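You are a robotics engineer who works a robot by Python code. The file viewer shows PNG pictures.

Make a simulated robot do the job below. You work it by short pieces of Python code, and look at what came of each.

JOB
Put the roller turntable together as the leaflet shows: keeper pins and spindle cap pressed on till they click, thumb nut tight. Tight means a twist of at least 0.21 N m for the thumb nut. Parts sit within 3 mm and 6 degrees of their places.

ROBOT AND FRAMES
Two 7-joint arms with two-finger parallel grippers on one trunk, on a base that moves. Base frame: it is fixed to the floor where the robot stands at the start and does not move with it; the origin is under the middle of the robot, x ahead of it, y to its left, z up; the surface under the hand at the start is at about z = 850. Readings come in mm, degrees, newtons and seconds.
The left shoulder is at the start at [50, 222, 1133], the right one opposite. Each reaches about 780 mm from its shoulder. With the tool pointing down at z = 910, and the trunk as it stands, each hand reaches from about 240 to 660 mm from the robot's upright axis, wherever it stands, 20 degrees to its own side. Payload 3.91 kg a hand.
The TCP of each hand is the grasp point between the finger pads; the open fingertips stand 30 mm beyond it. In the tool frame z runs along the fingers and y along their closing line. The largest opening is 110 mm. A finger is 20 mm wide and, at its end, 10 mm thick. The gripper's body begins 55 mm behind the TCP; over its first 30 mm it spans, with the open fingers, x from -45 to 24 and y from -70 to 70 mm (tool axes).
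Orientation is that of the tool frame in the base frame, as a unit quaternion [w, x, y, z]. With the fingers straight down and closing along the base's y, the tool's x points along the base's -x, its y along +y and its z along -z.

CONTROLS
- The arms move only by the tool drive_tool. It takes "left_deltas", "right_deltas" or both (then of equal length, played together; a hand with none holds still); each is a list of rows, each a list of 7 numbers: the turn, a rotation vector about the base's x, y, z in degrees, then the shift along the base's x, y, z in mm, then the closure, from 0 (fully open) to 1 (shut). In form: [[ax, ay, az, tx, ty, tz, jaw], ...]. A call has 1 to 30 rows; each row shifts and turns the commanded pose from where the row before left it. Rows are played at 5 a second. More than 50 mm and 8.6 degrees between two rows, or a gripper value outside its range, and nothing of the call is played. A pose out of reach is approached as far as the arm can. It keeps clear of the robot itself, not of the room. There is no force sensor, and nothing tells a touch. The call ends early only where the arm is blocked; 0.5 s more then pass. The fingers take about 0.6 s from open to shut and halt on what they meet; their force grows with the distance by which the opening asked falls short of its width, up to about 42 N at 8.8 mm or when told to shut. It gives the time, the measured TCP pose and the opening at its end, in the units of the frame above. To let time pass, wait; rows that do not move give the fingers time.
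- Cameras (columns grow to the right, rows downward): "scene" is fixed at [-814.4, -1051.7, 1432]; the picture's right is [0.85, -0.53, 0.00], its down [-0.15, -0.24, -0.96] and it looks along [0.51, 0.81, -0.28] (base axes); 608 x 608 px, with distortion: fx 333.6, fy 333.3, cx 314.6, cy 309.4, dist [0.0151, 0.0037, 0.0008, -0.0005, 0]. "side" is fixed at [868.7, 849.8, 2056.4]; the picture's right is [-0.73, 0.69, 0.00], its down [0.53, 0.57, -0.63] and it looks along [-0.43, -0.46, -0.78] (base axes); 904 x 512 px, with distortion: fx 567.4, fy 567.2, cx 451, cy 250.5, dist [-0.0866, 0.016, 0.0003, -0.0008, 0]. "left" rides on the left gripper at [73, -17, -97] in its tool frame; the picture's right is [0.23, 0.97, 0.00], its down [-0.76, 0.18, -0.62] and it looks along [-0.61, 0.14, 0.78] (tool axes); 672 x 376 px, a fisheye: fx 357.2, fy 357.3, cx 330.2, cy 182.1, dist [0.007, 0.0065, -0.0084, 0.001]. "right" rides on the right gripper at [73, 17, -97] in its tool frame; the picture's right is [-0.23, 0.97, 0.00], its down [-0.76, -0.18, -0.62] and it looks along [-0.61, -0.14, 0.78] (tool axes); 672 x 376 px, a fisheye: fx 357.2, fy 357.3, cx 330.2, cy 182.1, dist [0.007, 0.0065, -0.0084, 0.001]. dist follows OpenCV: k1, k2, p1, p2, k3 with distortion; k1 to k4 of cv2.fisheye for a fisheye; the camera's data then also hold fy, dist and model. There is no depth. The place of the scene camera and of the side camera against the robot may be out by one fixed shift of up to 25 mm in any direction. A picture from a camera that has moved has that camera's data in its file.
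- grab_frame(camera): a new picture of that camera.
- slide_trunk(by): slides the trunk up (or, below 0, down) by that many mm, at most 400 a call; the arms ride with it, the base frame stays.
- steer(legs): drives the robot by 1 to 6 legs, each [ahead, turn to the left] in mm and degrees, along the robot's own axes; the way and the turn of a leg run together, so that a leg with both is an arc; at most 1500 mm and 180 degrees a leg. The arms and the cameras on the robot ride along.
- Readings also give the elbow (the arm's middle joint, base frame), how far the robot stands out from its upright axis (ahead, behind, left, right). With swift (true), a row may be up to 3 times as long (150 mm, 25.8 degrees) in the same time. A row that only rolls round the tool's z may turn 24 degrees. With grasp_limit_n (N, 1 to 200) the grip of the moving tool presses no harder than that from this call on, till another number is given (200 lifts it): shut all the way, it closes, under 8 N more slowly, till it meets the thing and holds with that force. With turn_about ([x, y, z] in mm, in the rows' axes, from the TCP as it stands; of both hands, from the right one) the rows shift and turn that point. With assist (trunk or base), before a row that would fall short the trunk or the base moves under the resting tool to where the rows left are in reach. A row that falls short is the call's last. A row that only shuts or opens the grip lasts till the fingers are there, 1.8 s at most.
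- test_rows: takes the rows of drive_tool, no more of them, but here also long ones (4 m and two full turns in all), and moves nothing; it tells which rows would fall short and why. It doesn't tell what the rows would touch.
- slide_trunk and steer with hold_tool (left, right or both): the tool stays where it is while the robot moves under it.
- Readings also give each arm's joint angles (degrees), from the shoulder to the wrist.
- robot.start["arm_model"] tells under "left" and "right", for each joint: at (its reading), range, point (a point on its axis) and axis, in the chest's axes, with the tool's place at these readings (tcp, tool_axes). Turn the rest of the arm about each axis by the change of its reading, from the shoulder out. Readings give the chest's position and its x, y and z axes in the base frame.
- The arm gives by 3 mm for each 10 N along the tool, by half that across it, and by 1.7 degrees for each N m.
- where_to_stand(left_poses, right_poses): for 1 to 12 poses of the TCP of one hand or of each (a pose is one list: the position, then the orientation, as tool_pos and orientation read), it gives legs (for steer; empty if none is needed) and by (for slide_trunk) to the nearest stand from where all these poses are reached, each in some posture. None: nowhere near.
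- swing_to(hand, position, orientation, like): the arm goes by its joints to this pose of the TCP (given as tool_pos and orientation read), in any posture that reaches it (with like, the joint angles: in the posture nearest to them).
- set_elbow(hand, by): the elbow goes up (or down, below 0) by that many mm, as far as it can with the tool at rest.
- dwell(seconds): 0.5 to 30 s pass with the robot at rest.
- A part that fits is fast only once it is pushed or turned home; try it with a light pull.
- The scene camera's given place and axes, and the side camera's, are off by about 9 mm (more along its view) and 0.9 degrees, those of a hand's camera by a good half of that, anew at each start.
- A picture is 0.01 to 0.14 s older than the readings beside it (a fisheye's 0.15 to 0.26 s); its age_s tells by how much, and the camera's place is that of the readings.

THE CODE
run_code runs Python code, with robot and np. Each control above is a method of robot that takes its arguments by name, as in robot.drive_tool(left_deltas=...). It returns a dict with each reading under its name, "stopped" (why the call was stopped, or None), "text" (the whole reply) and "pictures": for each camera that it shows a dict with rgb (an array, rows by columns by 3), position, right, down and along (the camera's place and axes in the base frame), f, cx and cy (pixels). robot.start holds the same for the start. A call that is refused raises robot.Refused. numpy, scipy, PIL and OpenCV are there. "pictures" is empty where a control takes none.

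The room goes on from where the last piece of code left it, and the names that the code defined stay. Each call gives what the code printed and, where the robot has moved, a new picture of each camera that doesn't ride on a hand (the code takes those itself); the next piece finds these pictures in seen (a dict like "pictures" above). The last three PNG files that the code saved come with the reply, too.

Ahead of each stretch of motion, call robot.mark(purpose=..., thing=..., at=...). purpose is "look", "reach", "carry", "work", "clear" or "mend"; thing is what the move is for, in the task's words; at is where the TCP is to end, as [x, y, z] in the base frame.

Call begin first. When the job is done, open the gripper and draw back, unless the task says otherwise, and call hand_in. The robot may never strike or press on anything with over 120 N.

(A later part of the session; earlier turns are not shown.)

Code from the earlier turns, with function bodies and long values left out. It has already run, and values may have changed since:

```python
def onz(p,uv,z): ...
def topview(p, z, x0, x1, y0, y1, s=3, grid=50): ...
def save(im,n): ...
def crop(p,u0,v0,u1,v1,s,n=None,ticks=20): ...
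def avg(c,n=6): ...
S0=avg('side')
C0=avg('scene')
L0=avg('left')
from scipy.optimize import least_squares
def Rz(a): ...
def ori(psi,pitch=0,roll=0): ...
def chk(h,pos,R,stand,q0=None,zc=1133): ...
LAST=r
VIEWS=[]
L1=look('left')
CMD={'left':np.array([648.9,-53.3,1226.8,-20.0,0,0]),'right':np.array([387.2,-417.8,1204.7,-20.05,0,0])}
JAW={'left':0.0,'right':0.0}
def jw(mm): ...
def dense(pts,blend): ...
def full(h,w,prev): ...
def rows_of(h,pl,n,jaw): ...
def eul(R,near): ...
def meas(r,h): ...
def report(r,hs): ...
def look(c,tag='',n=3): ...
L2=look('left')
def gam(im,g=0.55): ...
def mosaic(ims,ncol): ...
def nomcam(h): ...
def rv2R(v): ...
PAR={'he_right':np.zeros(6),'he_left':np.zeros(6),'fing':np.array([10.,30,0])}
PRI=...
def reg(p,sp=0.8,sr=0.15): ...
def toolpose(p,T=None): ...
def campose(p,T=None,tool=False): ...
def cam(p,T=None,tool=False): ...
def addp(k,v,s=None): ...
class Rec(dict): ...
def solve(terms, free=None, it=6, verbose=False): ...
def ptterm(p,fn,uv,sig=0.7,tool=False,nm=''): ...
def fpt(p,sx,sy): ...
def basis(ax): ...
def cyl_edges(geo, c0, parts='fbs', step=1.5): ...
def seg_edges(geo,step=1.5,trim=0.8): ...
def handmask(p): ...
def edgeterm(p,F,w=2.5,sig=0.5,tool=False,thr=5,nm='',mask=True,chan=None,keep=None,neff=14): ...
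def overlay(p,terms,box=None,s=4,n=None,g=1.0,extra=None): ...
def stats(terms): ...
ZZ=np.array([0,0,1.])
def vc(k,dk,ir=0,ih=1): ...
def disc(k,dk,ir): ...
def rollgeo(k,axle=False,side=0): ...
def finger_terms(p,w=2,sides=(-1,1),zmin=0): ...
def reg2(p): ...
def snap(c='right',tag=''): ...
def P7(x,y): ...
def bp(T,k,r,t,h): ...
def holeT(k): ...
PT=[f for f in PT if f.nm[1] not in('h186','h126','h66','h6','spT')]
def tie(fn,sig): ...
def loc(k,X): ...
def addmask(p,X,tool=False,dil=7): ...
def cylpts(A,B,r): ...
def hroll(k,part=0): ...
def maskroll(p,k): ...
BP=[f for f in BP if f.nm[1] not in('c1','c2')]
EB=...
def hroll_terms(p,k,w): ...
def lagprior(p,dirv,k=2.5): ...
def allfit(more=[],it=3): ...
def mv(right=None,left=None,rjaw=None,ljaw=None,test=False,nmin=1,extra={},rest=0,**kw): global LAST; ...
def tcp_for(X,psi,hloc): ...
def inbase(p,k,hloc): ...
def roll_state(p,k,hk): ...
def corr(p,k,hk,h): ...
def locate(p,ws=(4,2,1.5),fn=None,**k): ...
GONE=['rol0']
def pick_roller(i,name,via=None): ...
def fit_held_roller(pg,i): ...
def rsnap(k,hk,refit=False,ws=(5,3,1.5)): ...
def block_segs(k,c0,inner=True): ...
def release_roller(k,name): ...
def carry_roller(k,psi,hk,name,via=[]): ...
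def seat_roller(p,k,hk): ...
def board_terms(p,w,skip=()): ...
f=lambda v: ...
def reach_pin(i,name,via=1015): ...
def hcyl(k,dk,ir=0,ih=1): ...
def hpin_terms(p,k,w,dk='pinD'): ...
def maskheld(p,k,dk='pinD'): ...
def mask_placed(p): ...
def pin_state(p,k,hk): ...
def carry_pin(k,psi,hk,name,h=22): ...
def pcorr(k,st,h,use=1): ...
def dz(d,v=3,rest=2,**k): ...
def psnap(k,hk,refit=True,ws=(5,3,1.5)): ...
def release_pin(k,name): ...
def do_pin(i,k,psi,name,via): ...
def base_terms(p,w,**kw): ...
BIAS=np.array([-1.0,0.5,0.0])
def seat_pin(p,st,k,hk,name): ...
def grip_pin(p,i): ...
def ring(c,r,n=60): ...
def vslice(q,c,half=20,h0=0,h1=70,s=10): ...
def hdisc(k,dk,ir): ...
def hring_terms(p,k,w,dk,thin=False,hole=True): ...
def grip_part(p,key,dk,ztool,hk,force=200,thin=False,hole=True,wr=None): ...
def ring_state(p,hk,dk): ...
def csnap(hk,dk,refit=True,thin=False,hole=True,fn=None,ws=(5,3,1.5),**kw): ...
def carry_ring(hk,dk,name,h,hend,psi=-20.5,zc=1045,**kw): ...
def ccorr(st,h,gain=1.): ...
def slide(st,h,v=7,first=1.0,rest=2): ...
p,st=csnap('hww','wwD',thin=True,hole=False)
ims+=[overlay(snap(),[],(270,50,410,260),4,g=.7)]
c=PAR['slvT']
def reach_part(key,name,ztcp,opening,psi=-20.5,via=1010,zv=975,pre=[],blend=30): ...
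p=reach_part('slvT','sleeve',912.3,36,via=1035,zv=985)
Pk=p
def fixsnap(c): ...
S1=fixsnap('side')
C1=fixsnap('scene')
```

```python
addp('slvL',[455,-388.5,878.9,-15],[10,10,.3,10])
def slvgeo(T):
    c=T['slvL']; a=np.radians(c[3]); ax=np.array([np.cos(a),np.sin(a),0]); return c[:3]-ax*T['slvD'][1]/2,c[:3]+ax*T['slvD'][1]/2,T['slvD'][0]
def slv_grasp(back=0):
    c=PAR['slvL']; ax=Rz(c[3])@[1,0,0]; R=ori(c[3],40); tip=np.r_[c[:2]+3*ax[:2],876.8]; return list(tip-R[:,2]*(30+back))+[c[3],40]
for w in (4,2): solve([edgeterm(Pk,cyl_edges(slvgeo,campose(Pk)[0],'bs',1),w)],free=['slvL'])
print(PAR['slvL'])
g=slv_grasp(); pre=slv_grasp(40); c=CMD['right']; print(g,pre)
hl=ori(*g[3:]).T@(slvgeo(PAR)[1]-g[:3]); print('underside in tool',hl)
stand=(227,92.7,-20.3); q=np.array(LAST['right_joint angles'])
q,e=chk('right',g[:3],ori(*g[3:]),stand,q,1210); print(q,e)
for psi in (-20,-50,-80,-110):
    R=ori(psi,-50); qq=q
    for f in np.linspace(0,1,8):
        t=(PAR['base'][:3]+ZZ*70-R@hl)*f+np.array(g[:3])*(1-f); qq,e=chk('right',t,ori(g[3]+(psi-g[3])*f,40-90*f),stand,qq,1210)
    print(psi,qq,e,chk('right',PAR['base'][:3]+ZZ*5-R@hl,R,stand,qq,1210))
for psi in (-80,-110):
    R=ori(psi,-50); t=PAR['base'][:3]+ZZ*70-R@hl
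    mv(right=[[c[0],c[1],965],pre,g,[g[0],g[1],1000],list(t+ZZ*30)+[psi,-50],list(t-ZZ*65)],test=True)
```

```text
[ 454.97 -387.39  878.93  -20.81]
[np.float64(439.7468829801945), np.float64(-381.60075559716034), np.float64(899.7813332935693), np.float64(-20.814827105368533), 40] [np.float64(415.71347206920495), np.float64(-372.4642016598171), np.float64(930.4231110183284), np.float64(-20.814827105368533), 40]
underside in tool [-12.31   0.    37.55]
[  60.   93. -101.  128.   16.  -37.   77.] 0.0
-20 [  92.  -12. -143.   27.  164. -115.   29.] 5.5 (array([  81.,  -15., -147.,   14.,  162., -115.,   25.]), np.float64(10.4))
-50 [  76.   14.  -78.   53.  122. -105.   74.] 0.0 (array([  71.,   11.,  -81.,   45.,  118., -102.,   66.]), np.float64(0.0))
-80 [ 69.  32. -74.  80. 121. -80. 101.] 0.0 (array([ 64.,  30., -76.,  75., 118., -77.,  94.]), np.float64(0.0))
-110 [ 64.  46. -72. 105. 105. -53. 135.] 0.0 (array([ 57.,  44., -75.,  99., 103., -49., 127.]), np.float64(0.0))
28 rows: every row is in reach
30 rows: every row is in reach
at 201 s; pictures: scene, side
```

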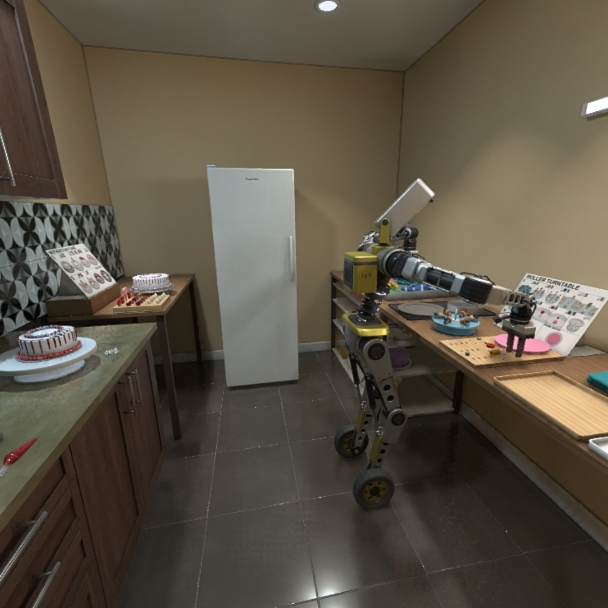

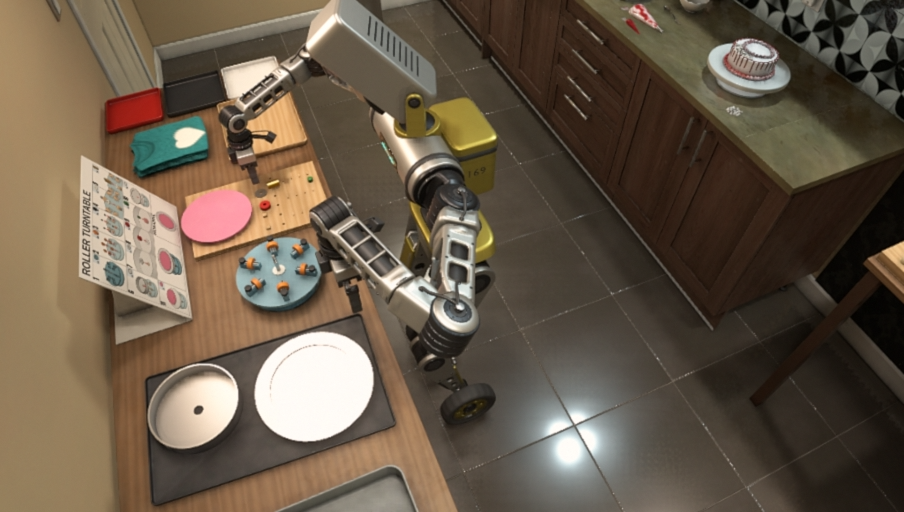

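```python
PAR['slvL'][3]=-18; g=slv_grasp(); pre=slv_grasp(38); c=CMD['right']
robot.mark(purpose='mend',thing='sleeve, tipped over on the board',at=[float(x) for x in g[:3]])
mv(right=[[c[0],c[1],965],[pre[0]-5,pre[1]+2,965,pre[3],32],pre],rjaw=[(0,JAW['right']),(.4,jw(42))],v=25,acc=8,vend=5,rest=3)
p=snap(); PRI['v%d'%p['id']][1][:3]=1.5
def slv_terms(p,w): 
    c0=campose(p)[0]; return [f for f in [edgeterm(p,cyl_edges(slvgeo,c0,'fbs',1),w,nm='slv'),edgeterm(p,cyl_edges(lambda T:(slvgeo(T)[0],slvgeo(T)[0]*.999+slvgeo(T)[1]*.001,T['slvD'][2]),c0,'f',.7),w,nm='bore')] if f]
addmask(p,cylpts(*slvgeo(PAR))); m=p['mask']; p['E']=locate(p,(5,3,1.5),board_terms); p['mask']=handmask(p)
for w in (6,4,2,1.5): ES=slv_terms(p,w); solve(ES,free=['slvL'])
print(PAR['slvL'],PAR['v%d'%p['id']]); stats(ES)
overlay(p,p['E']+ES,(130,0,560,280),3.4,'a.png');
```

```text
right t 204.1 cmd [416.3, -374.8, 928.9, -18.0, 40.0, 0.0] err [-0.5, 0.6, -0.1] [-0.11, 0.36, -0.06] w 41.9 q [63, 101, -100, 134, 24, -34, 66] chest [227.8, 92.5, 1205.5] 
{106: (226, 0.22)}
[ 453.92 -388.46  878.91  -14.78] [ 0.11  0.94 -0.14 -0.18  0.23 -0.03]
{106: (192, 0.18)}
at 204 s; pictures: scene, side, a.png
```

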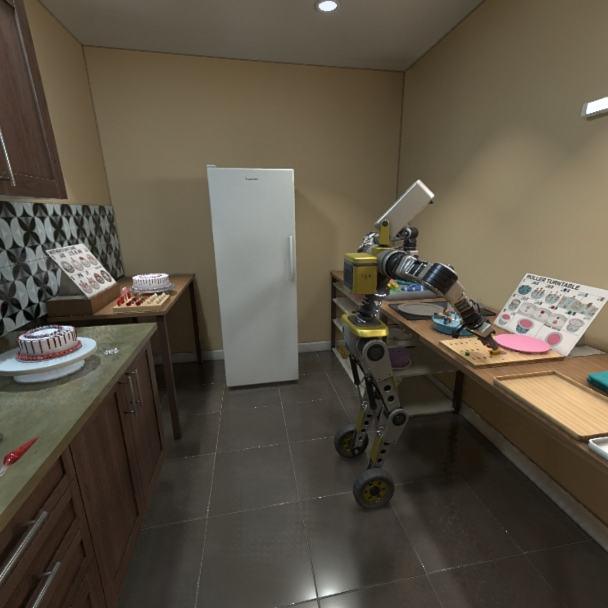

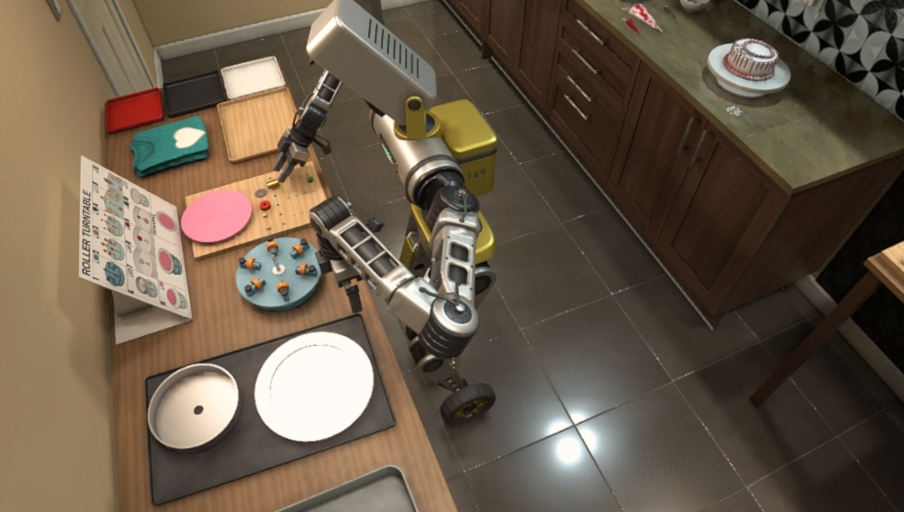

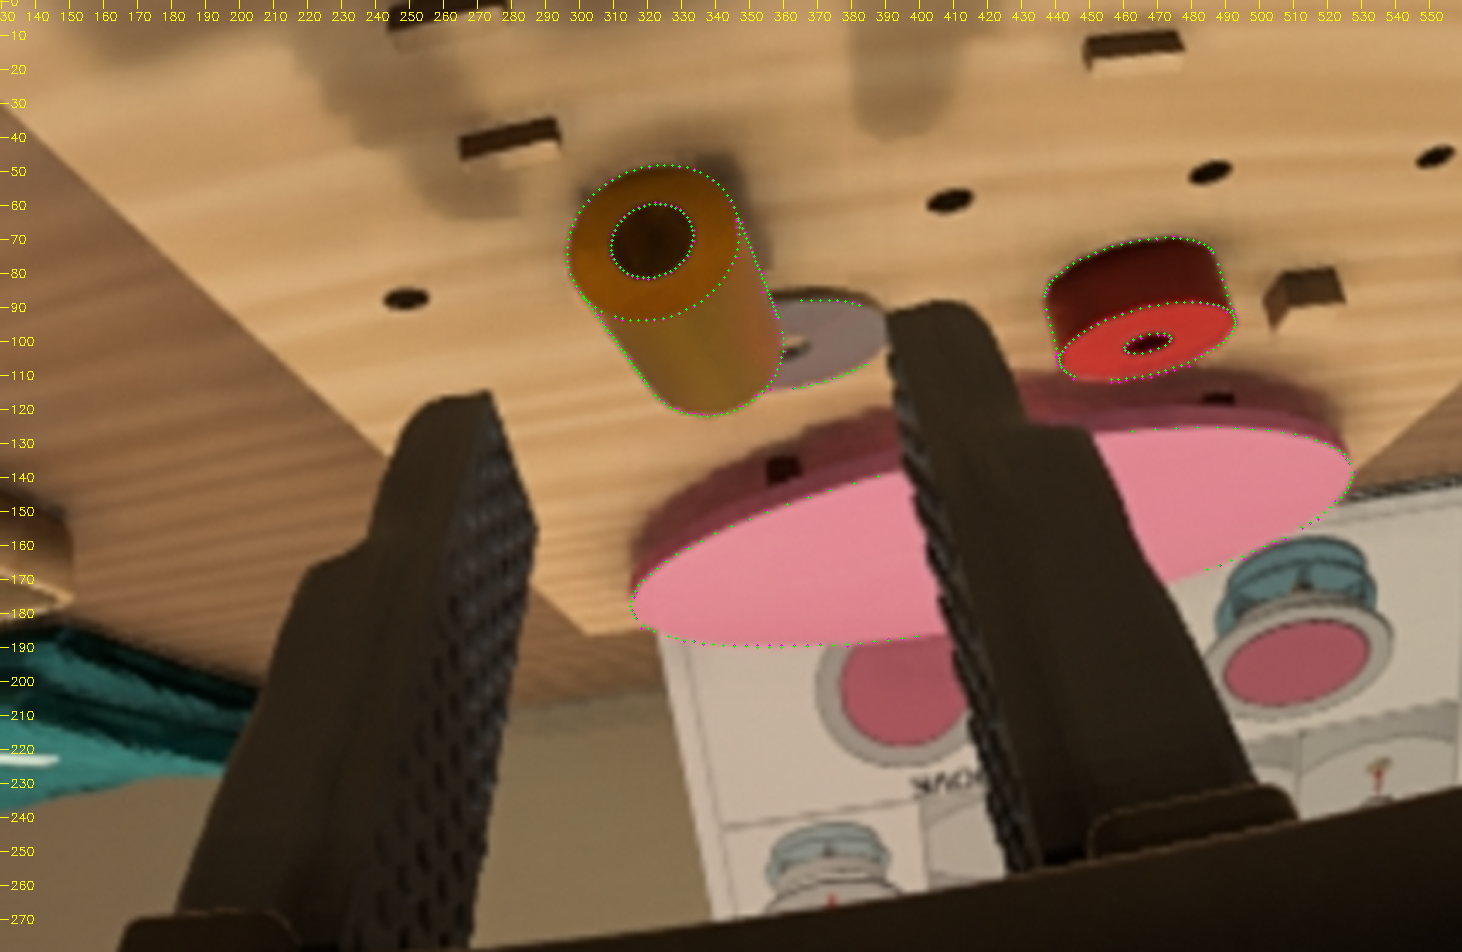

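```python
Pm=p; g=np.array(slv_grasp()); g[:2]-=PAR['v%d'%p['id']][:2]*.6
mv(right=[list(g)],v=10,acc=5,rest=2)
mv(rjaw=1.0,extra=dict(grasp_limit_n=200))
p=snap(); PRI['v%d'%p['id']][1][:3]=1.5; addmask(p,cylpts(*slvgeo(PAR))); p['E']=locate(p,(4,2,1.5),board_terms)
t,R=toolpose(p); A,B,r=slvgeo(PAR); top=R.T@(A-t); ax=R.T@(B-A)/np.linalg.norm(B-A); print(top,ax)
addp('hsl',[top[0],0,top[2],0,np.degrees(np.arctan2(ax[0],ax[2]))],[.7,.3,.7,1,1])
def hsl_terms(p,k,w,dk='slvD',thin=False,hole=True):
    c0=campose(p,tool=True)[0]
    out=[edgeterm(p,cyl_edges(hcyl(k,dk),c0,'fb',.8),w,tool=True,mask=False,nm='ho',neff=25,thr=2,keep=lambda X,uv:np.abs(X[:,1])<9.5),
         edgeterm(p,cyl_edges(hdisc(k,dk,2),c0,'f',.6),w,tool=True,mask=False,nm='hi',thr=2)]
    return [f for f in out if f]
for w in (3,1.5): p['H']=hsl_terms(p,'hsl',w); solve(p['H'],free=['hsl'])
print(PAR['hsl']); Pm2=p
overlay(p,p['E']+p['H'],(130,0,560,280),3.4,'a.png');
```

```text
right t 205.8 cmd [438.1, -384.9, 899.8, -14.8, 40.0, 0.0] err [-1.5, 1.3, -0.6] [0.22, -0.0, 0.07] w 41.9 q [62, 95, -101, 126, 22, -29, 66] chest [227.8, 92.5, 1205.5] 
right t 206.4 cmd [438.1, -384.9, 899.8, -14.8, 40.0, 0.0] err [-1.4, 1.5, -0.6] [-0.19, 0.16, -0.09] w 20.9 q [62, 95, -101, 126, 21, -30, 66] chest [227.9, 92.5, 1205.5] 
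{107: (202, 0.21)}
[13.16  1.12 15.34] [-0.77  0.    0.64]
[ 13.64   0.14  14.83  -0.68 -50.49]
at 206 s; pictures: scene, side, a.png
```

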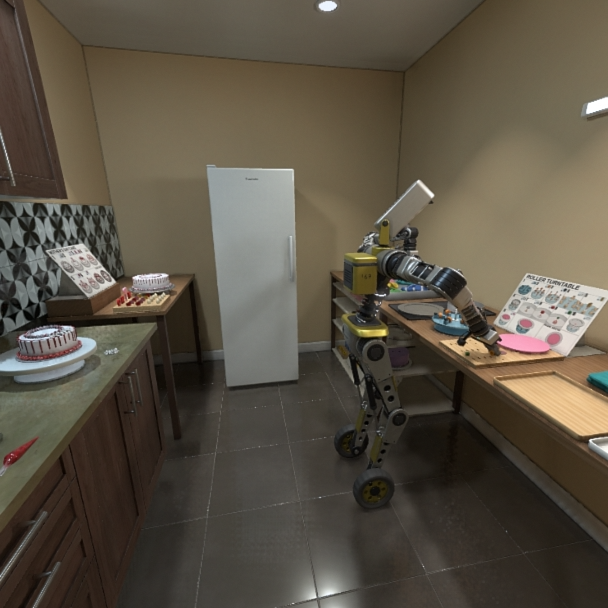

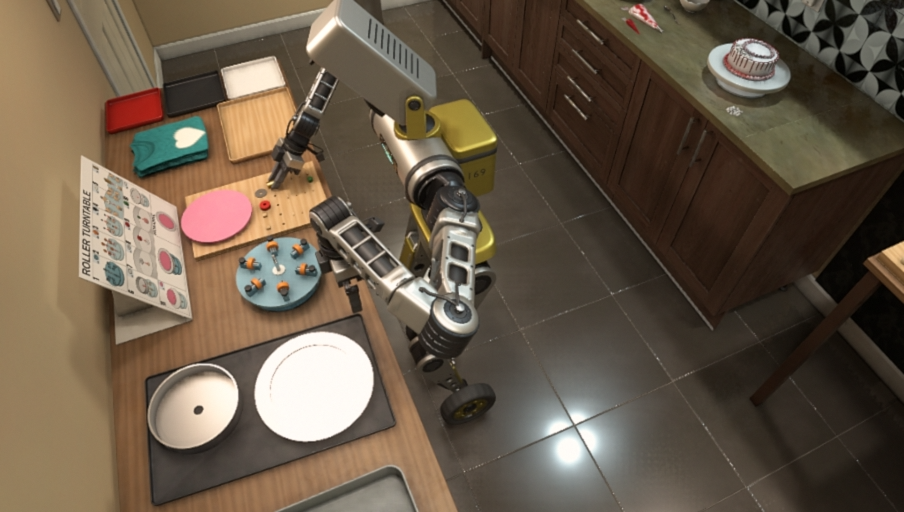

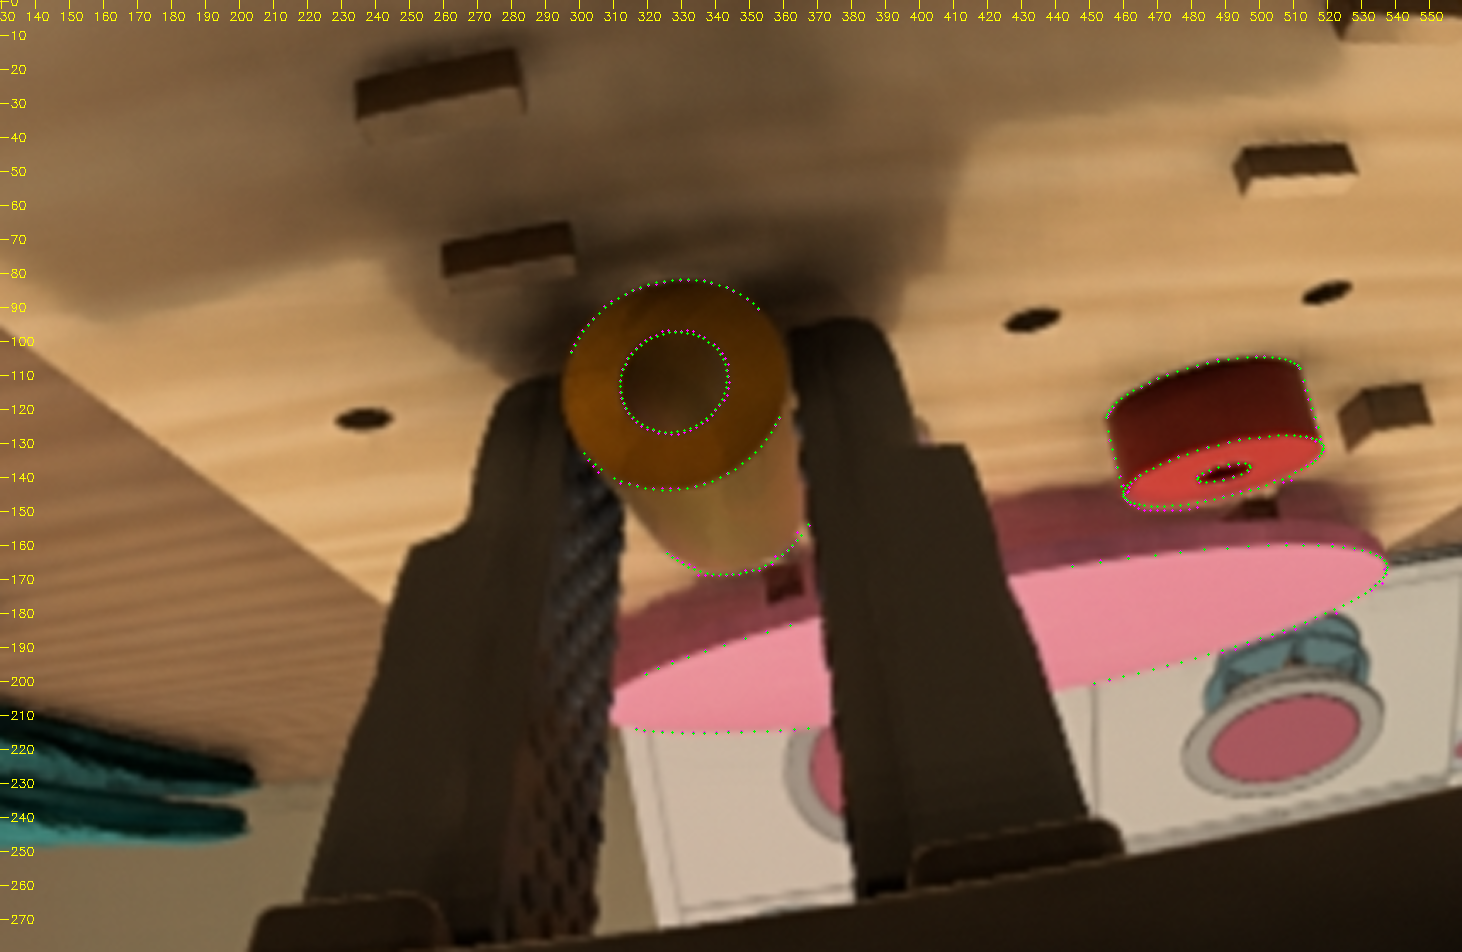

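```python
_hrt=hring_terms
def hring_terms(p,k,w,dk,thin=False,hole=True): return hsl_terms(p,k,w) if dk=='slvD' else _hrt(p,k,w,dk,thin,hole)
psi,pit=-80,-50.4; R=ori(psi,pit); t=PAR['base'][:3]+ZZ*67-R@hcyl('hsl','slvD')(PAR)[0]-BIAS; c=CMD['right']
robot.mark(purpose='carry',thing='sleeve',at=[t[0],t[1],t[2]-60])
w=[[c[0],c[1],1000],[t[0],t[1],t[2]+45,psi,pit],list(t)]
assert 'every row' in mv(right=w,test=True,blend=30)
mv(right=w,blend=30,acc=8,vend=4,rest=4)
p,st=csnap('hsl','slvD')
overlay(p,p['E']+p['H'],(100,0,600,290),3,'a.png');
```

```text
21 rows: every row is in reach
right t 212.1 cmd [623.3, -103.2, 1000.5, -80.0, -50.4, 0.0] err [-0.7, 1.8, -2.8] [0.36, 0.09, 0.16] w 20.9 q [66, 31, -70, 80, 118, -81, 101] chest [226.8, 94.4, 1207.6] 
{108: (355, 0.16)}
  held [ 13.64   0.21  14.8   -0.06 -49.63] underside vs base [-0.55  0.61 65.03] tilt [ 0.18 -0.95] pose err [-1.11  0.56 -2.06  0.19  0.1   0.14]
at 212 s; pictures: scene, side, a.png
```

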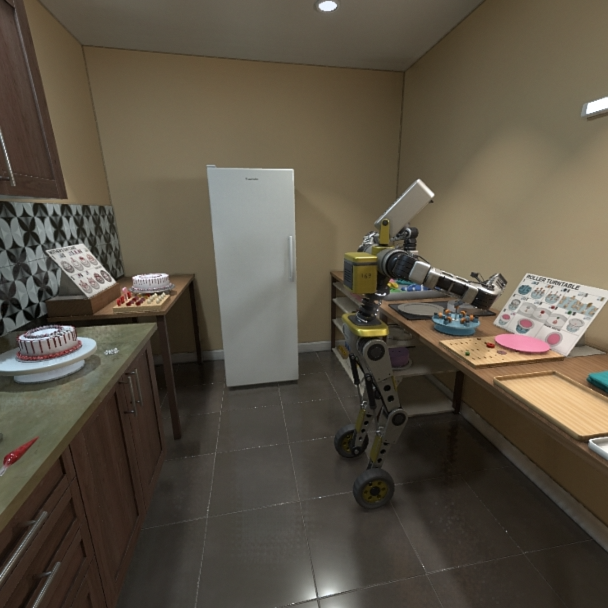

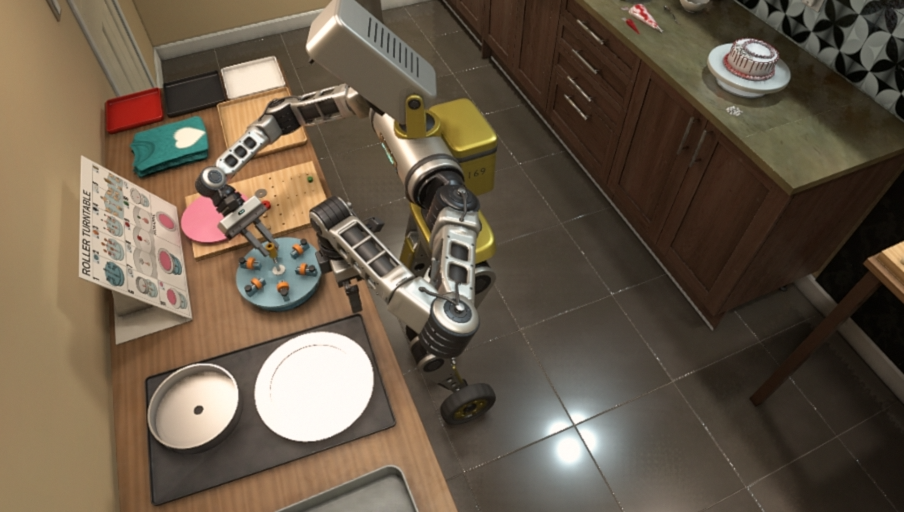

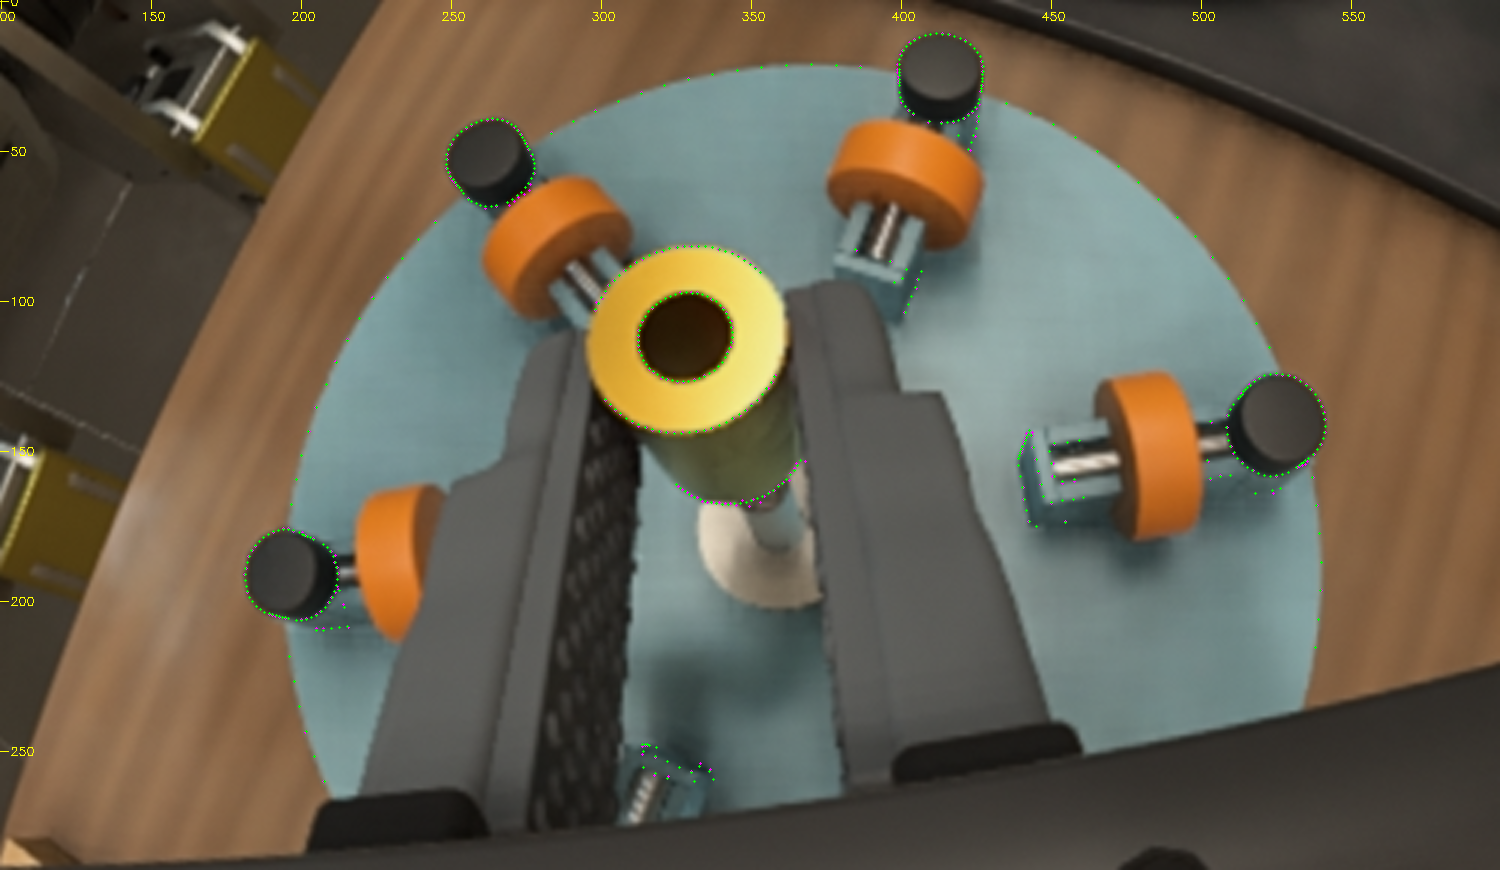

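```python
hl=hcyl('hsl','slvD')(PAR)[0]; c=CMD['right'].copy(); e=c[3:].copy(); e[1]=-49.75
sh=ori(*c[3:])@hl-ori(*e)@hl; g=ccorr(st,39)+sh; g[2]-=1
mv(right=[[g[0],g[1],c[2]-1.5,*e],list(g)],v=6,acc=3,blend=.5,rest=2)
p,st=csnap('hsl','slvD'); ims=[overlay(p,p['H'],(270,50,410,200),4,g=.8)]
assert st[0][2]<41
slide(st,27,v=3.5)
p,st=csnap('hsl','slvD',hole=False); ims+=[overlay(p,p['H'],(270,50,410,200),4,g=.8)]
save(mosaic(ims,2),'a.png')
```

```text
right t 214.0 cmd [623.8, -103.4, 973.7, -80.0, -49.8, 0.0] err [0.4, 1.8, -2.2] [0.03, 0.08, 0.05] w 20.9 q [64, 31, -70, 78, 116, -79, 99] chest [226.8, 94.4, 1207.6] 
{109: (356, 0.16)}
  held [ 13.65   0.23  14.74  -0.01 -49.63] underside vs base [ 0.84 -0.37 38.32] tilt [ 0.06 -0.24] pose err [-0.31  0.26 -1.75  0.11  0.05  0.13]
right t 215.5 cmd [623.0, -103.1, 962.4, -80.0, -49.8, 0.0] err [-0.4, 0.3, -1.5] [0.03, 0.08, 0.05] w 20.9 q [63, 30, -71, 77, 116, -79, 98] chest [226.8, 94.4, 1207.6] 
{110: (320, 0.16)}
  held [ 13.62   0.22  14.81  -0.11 -49.63] underside vs base [ 0.62 -0.39 26.84] tilt [-0.01 -0.27] pose err [ 0.3  -0.17 -1.85  0.13  0.06  0.13]
at 216 s; pictures: scene, side, a.png
```

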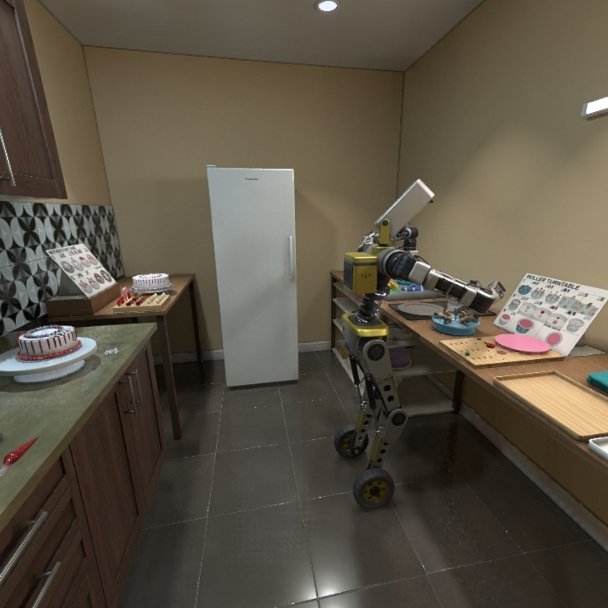

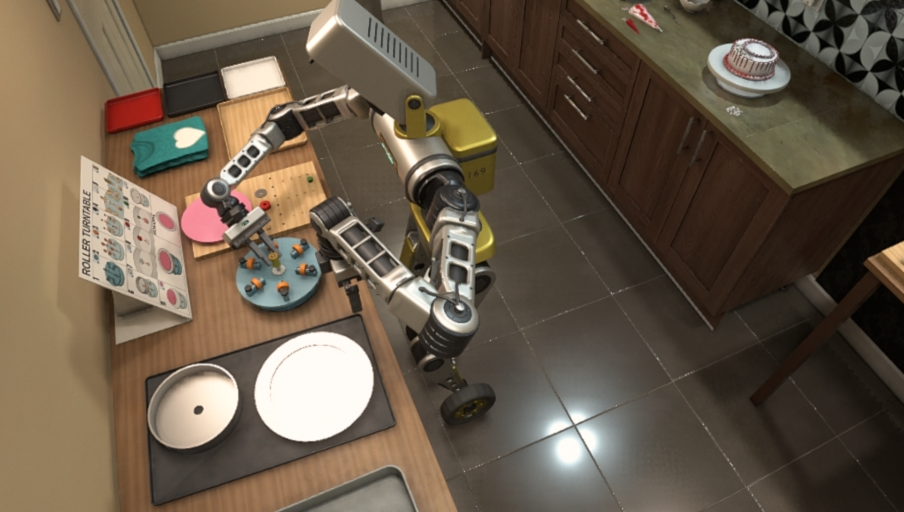

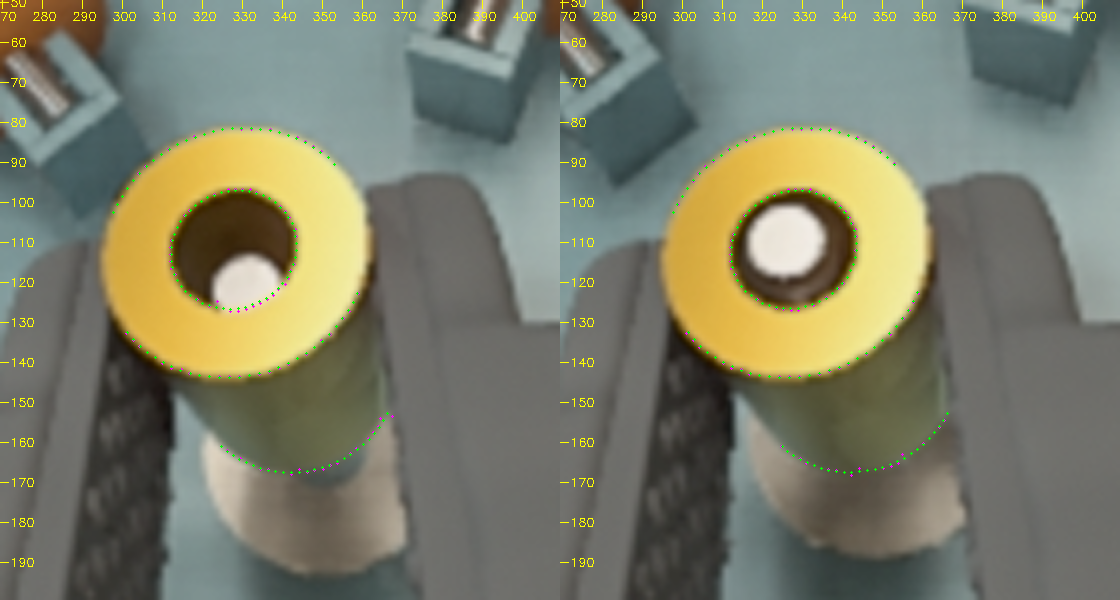

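```python
g=ccorr(st,6.5,.6); mv(right=[list(g)],v=5,acc=3,rest=2)
p,st=csnap('hsl','slvD',refit=False); ims=[overlay(p,[],(270,30,410,200),4,g=.8)]
assert st[0][2]<10
c=CMD['right']; robot.mark(purpose='clear',thing='sleeve',at=[c[0]+8,c[1]-45,c[2]+60]); mv(rjaw=jw(42),rest=1)
p=snap(); ims+=[overlay(p,[],(270,30,410,200),4,g=.8)]
mask_placed(p); addmask(p,cylpts(PAR['base'][:3],PAR['base'][:3]+ZZ*62,12)); PRI['v%d'%p['id']][1][:3]=2; E=locate(p,holes=[],spindle=False); p['mask']=handmask(p)*False
addp('slvP',PAR['base'][:3]+ZZ*38.5,[.5,.5,5])
for w in (5,2): ES=[edgeterm(p,cyl_edges(disc('slvP','slvD',0),campose(p)[0],'f',1),w)]; solve(ES,free=['slvP'])
print('sleeve top above deck',PAR['slvP']-PAR['base'][:3]); ims+=[overlay(p,ES,(270,30,410,200),4,g=.8)]
save(mosaic(ims,3),'a.png')
save(mosaic([crop(gam(L2['rgb']),165,70,235,140,8,None,10),crop(gam(L2['rgb']),425,125,495,195,8,None,10)],2),'b.png')
crop(L1,340,0,620,250,4.5,'c.png',10);
```

```text
right t 217.2 cmd [622.6, -102.8, 942.0, -80.0, -49.8, 0.0] err [-1.1, -1.1, -1.2] [0.12, -0.13, -0.05] w 20.9 q [61, 30, -71, 76, 115, -78, 96] chest [227.0, 94.5, 1207.6] 
{111: (314, 0.18)}
  held [ 13.62   0.22  14.81  -0.11 -49.63] underside vs base [-0.11 -0.35  7.18] tilt [-0.09 -0.3 ] pose err [-0.13 -0.39 -1.17  0.16 -0.02  0.07]
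right t 218.0 cmd [622.6, -102.8, 942.0, -80.0, -49.8, 0.0] err [-2.3, 0.5, -0.9] [0.12, -0.13, -0.05] w 41.6 q [61, 30, -71, 76, 115, -78, 96] chest [226.8, 94.4, 1207.6] 
{112: (280, 0.19)}
sleeve top above deck [ 0.13 -0.85 38.61]
at 218 s; pictures: scene, side, a.png, b.png, c.png
```

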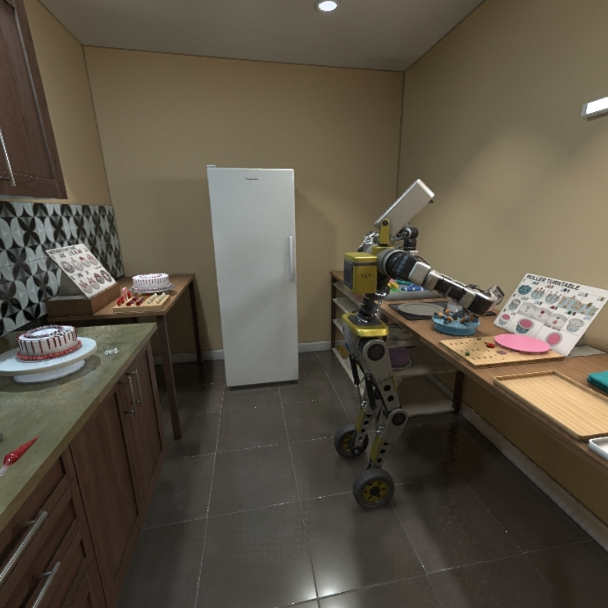

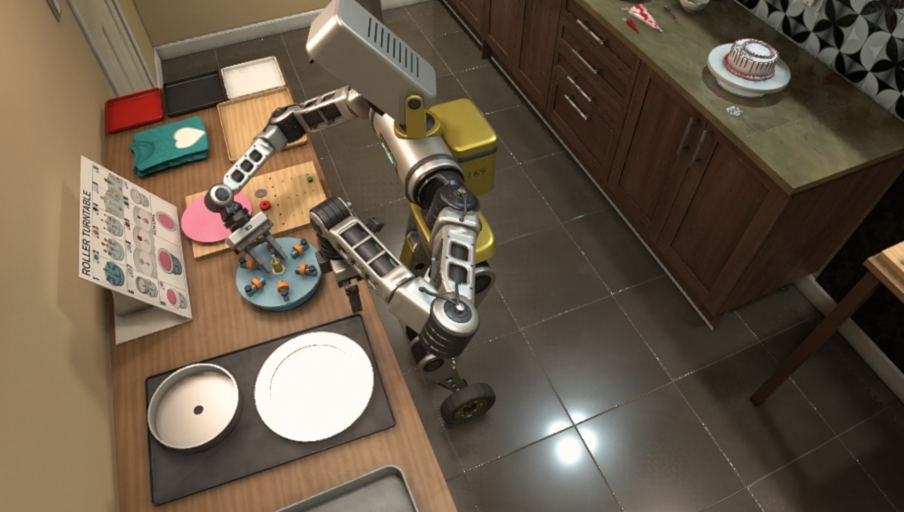

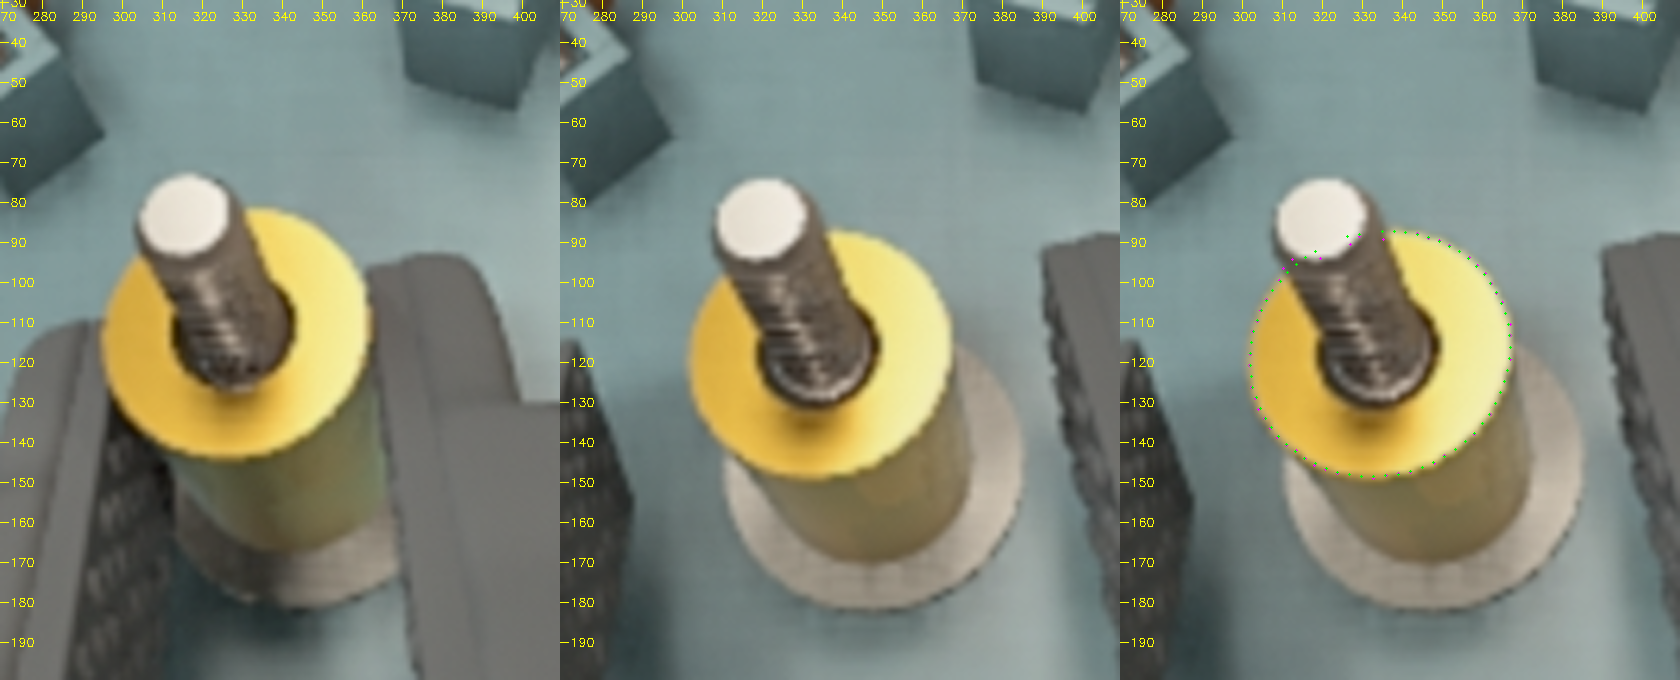

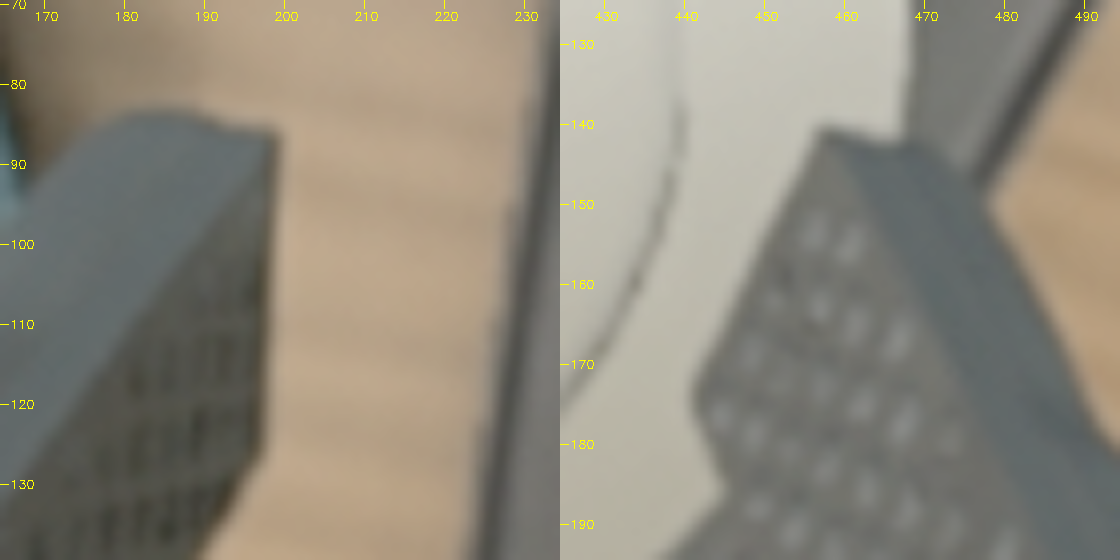

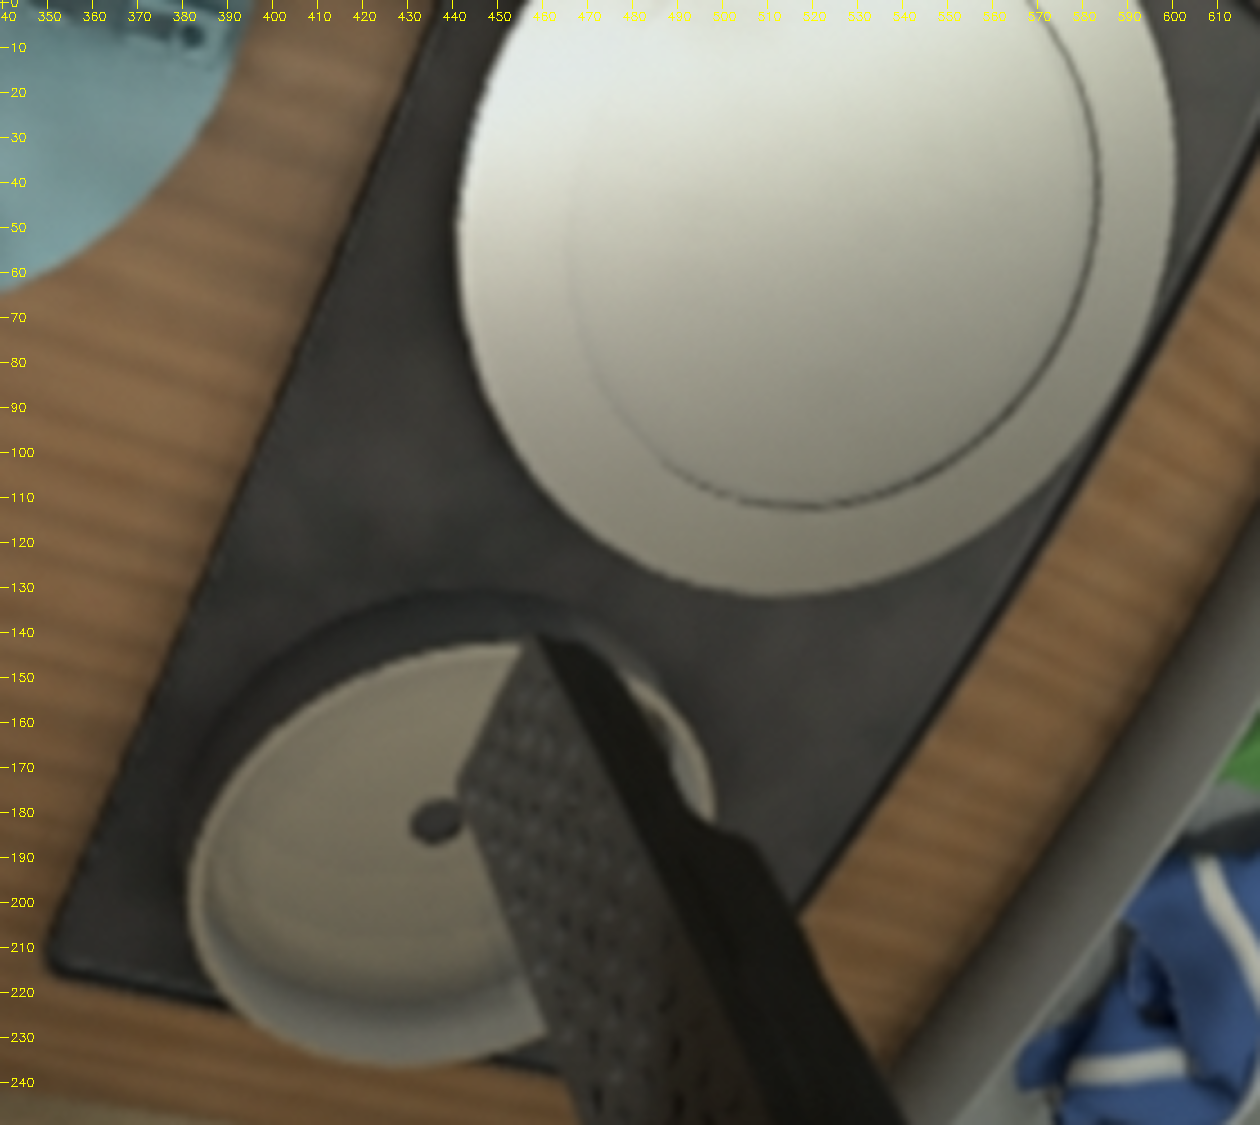

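```python
for k in ('fing','base','bD','blk','he_right'): PRI[k]=(PAR[k].copy(),np.ones(len(PAR[k]))*.05)
PL=[ptterm(L2,fpt(L2,sx,sy),uv,.6,True,'f') for sx,sy,uv in [(1,-1,(199.3,85.7)),(-1,-1,(197.6,126.5)),(1,1,(457,140)),(-1,1,(440.7,174.5))]]
def circ(k,ir=3): return lambda T:(T[k][:3]-ZZ*.01,T[k][:3],T[k][ir])
def initcirc(obs,x0):
    f=lambda v:[np.linalg.norm(onz(cam(q),np.array(u,float),v[2])[:2]-v[:2])-v[3] for q,u in obs]
    s=least_squares(f,x0); print(s.x,np.round(s.fun,1)); return s.x
EL=[f for f in EB if f.p['cam']=='left']; BPL=[f for f in BP if f.nm[0] in(0,2,4)]
FL=finger_terms(L2,2)+finger_terms(L0,2)
sd=solve(PL+EL+BPL,free=['he_left','v0','v2','v4']); FL=finger_terms(L2,2)+finger_terms(L0,2); sd=solve(PL+EL+BPL+FL,free=['he_left','v0','v2','v4']); print(PAR['he_left'],sd['he_left'],PAR['v0'],PAR['v2'],PAR['v4'])
pl=initcirc([(L1,(441,52)),(L1,(512,132)),(L1,(600.5,38)),(L2,(240,127)),(L2,(353,29.5)),(L2,(352,227)),(L2,(468,122)),(L0,(336.5,232)),(L0,(430,160.5)),(S0,(254,393)),(S0,(373.5,380)),(S0,(320,331)),(S0,(305,441.5))],[715,220,870,135])
dr=initcirc([(L1,(381,198)),(L1,(450,142.5)),(L1,(428,236.5)),(L1,(498,180)),(S0,(146.5,412)),(S0,(237.7,395)),(S0,(203,363)),(S0,(183,448.7)),(VIEWS[75],(55.5,277)),(VIEWS[75],(85,257))],[945,95,890,100])
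addp('plat',pl,10); addp('drum',dr,10)
PV=[L0,L1,L2,S0,VIEWS[19],VIEWS[75],VIEWS[83],VIEWS[67],VIEWS[48],VIEWS[37]]
for w in (3,2,1.5):
    EP=[edgeterm(q,cyl_edges(circ('plat'),campose(q)[0],'f',3),w,nm='pl',neff=25) for q in PV]+[edgeterm(q,cyl_edges(circ('drum'),campose(q)[0],'f',3),w,nm='dr',neff=25) for q in (L1,L2,S0,VIEWS[75],VIEWS[76])]
    EP=[e for e in EP if e]; sd=solve(EP+PL+EL+BPL+FL+[f for f in PT+BP if f.nm[0]==7],free=['plat','drum','he_left','v0','v2','v4','v7'])
stats(EP)
for k in ('plat','drum','he_left','v7'): print(k,PAR[k],sd[k])
save(mosaic([overlay(L1,EP,(340,0,620,250),2.5),overlay(L2,EP,(220,10,500,260),2.5),overlay(S0,EP,(130,300,410,500),2.5),overlay(VIEWS[75],EP,(0,130,560,330),1.25)],2),'a.png')
overlay(VIEWS[83],EP,(500,0,672,250),4,'b.png',g=.6); overlay(VIEWS[19],EP,(230,150,560,280),4,'c.png',g=.5);
```

```text
[-0.21  0.68 -2.64  0.2   0.47 -0.27] [0.22 0.31 0.19 0.09 0.1  0.08] [ 0.29 -0.06  0.72  0.    0.    0.02] [ 0.03 -0.5   1.59  0.    0.02 -0.1 ] [ 0.85 -0.94  1.52 -0.07  0.    0.01]
[728.76 223.04 869.62 135.74] [ 0.1  0.5 -0.1 -0.9 -0.4 -0.9 -0.2 -0.6  0.1  0.6 -0.   1.4  0.4]
[961.39  93.31 892.53 100.52] [ 0.5  0.3 -0.6  0.   1.3 -0.4  0.5  0.1 -1.2 -0.5]
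{0: (33, 0.13), 2: (148, 0.13), 4: (108, 0.17), 7: (240, 0.1), 19: (12, 0.26), 75: (35, 0.21), 83: (27, 0.31), 67: (17, 0.11), 48: (15, 0.06), 37: (43, 0.25), 76: (24, 0.07)}
plat [729.39 223.86 869.08 135.52] [0.15 0.22 0.14 0.16]
drum [961.41  93.59 892.29 100.71] [0.56 0.28 0.32 0.23]
he_left [-0.24  0.56 -2.65  0.16  0.48 -0.29] [0.2  0.28 0.18 0.08 0.09 0.08]
v7 [ 9.74  5.53  1.22 -0.11 -0.54  0.16] [4.48 3.41 4.   0.19 0.18 0.09]
at 218 s; pictures: a.png, b.png, c.png
```

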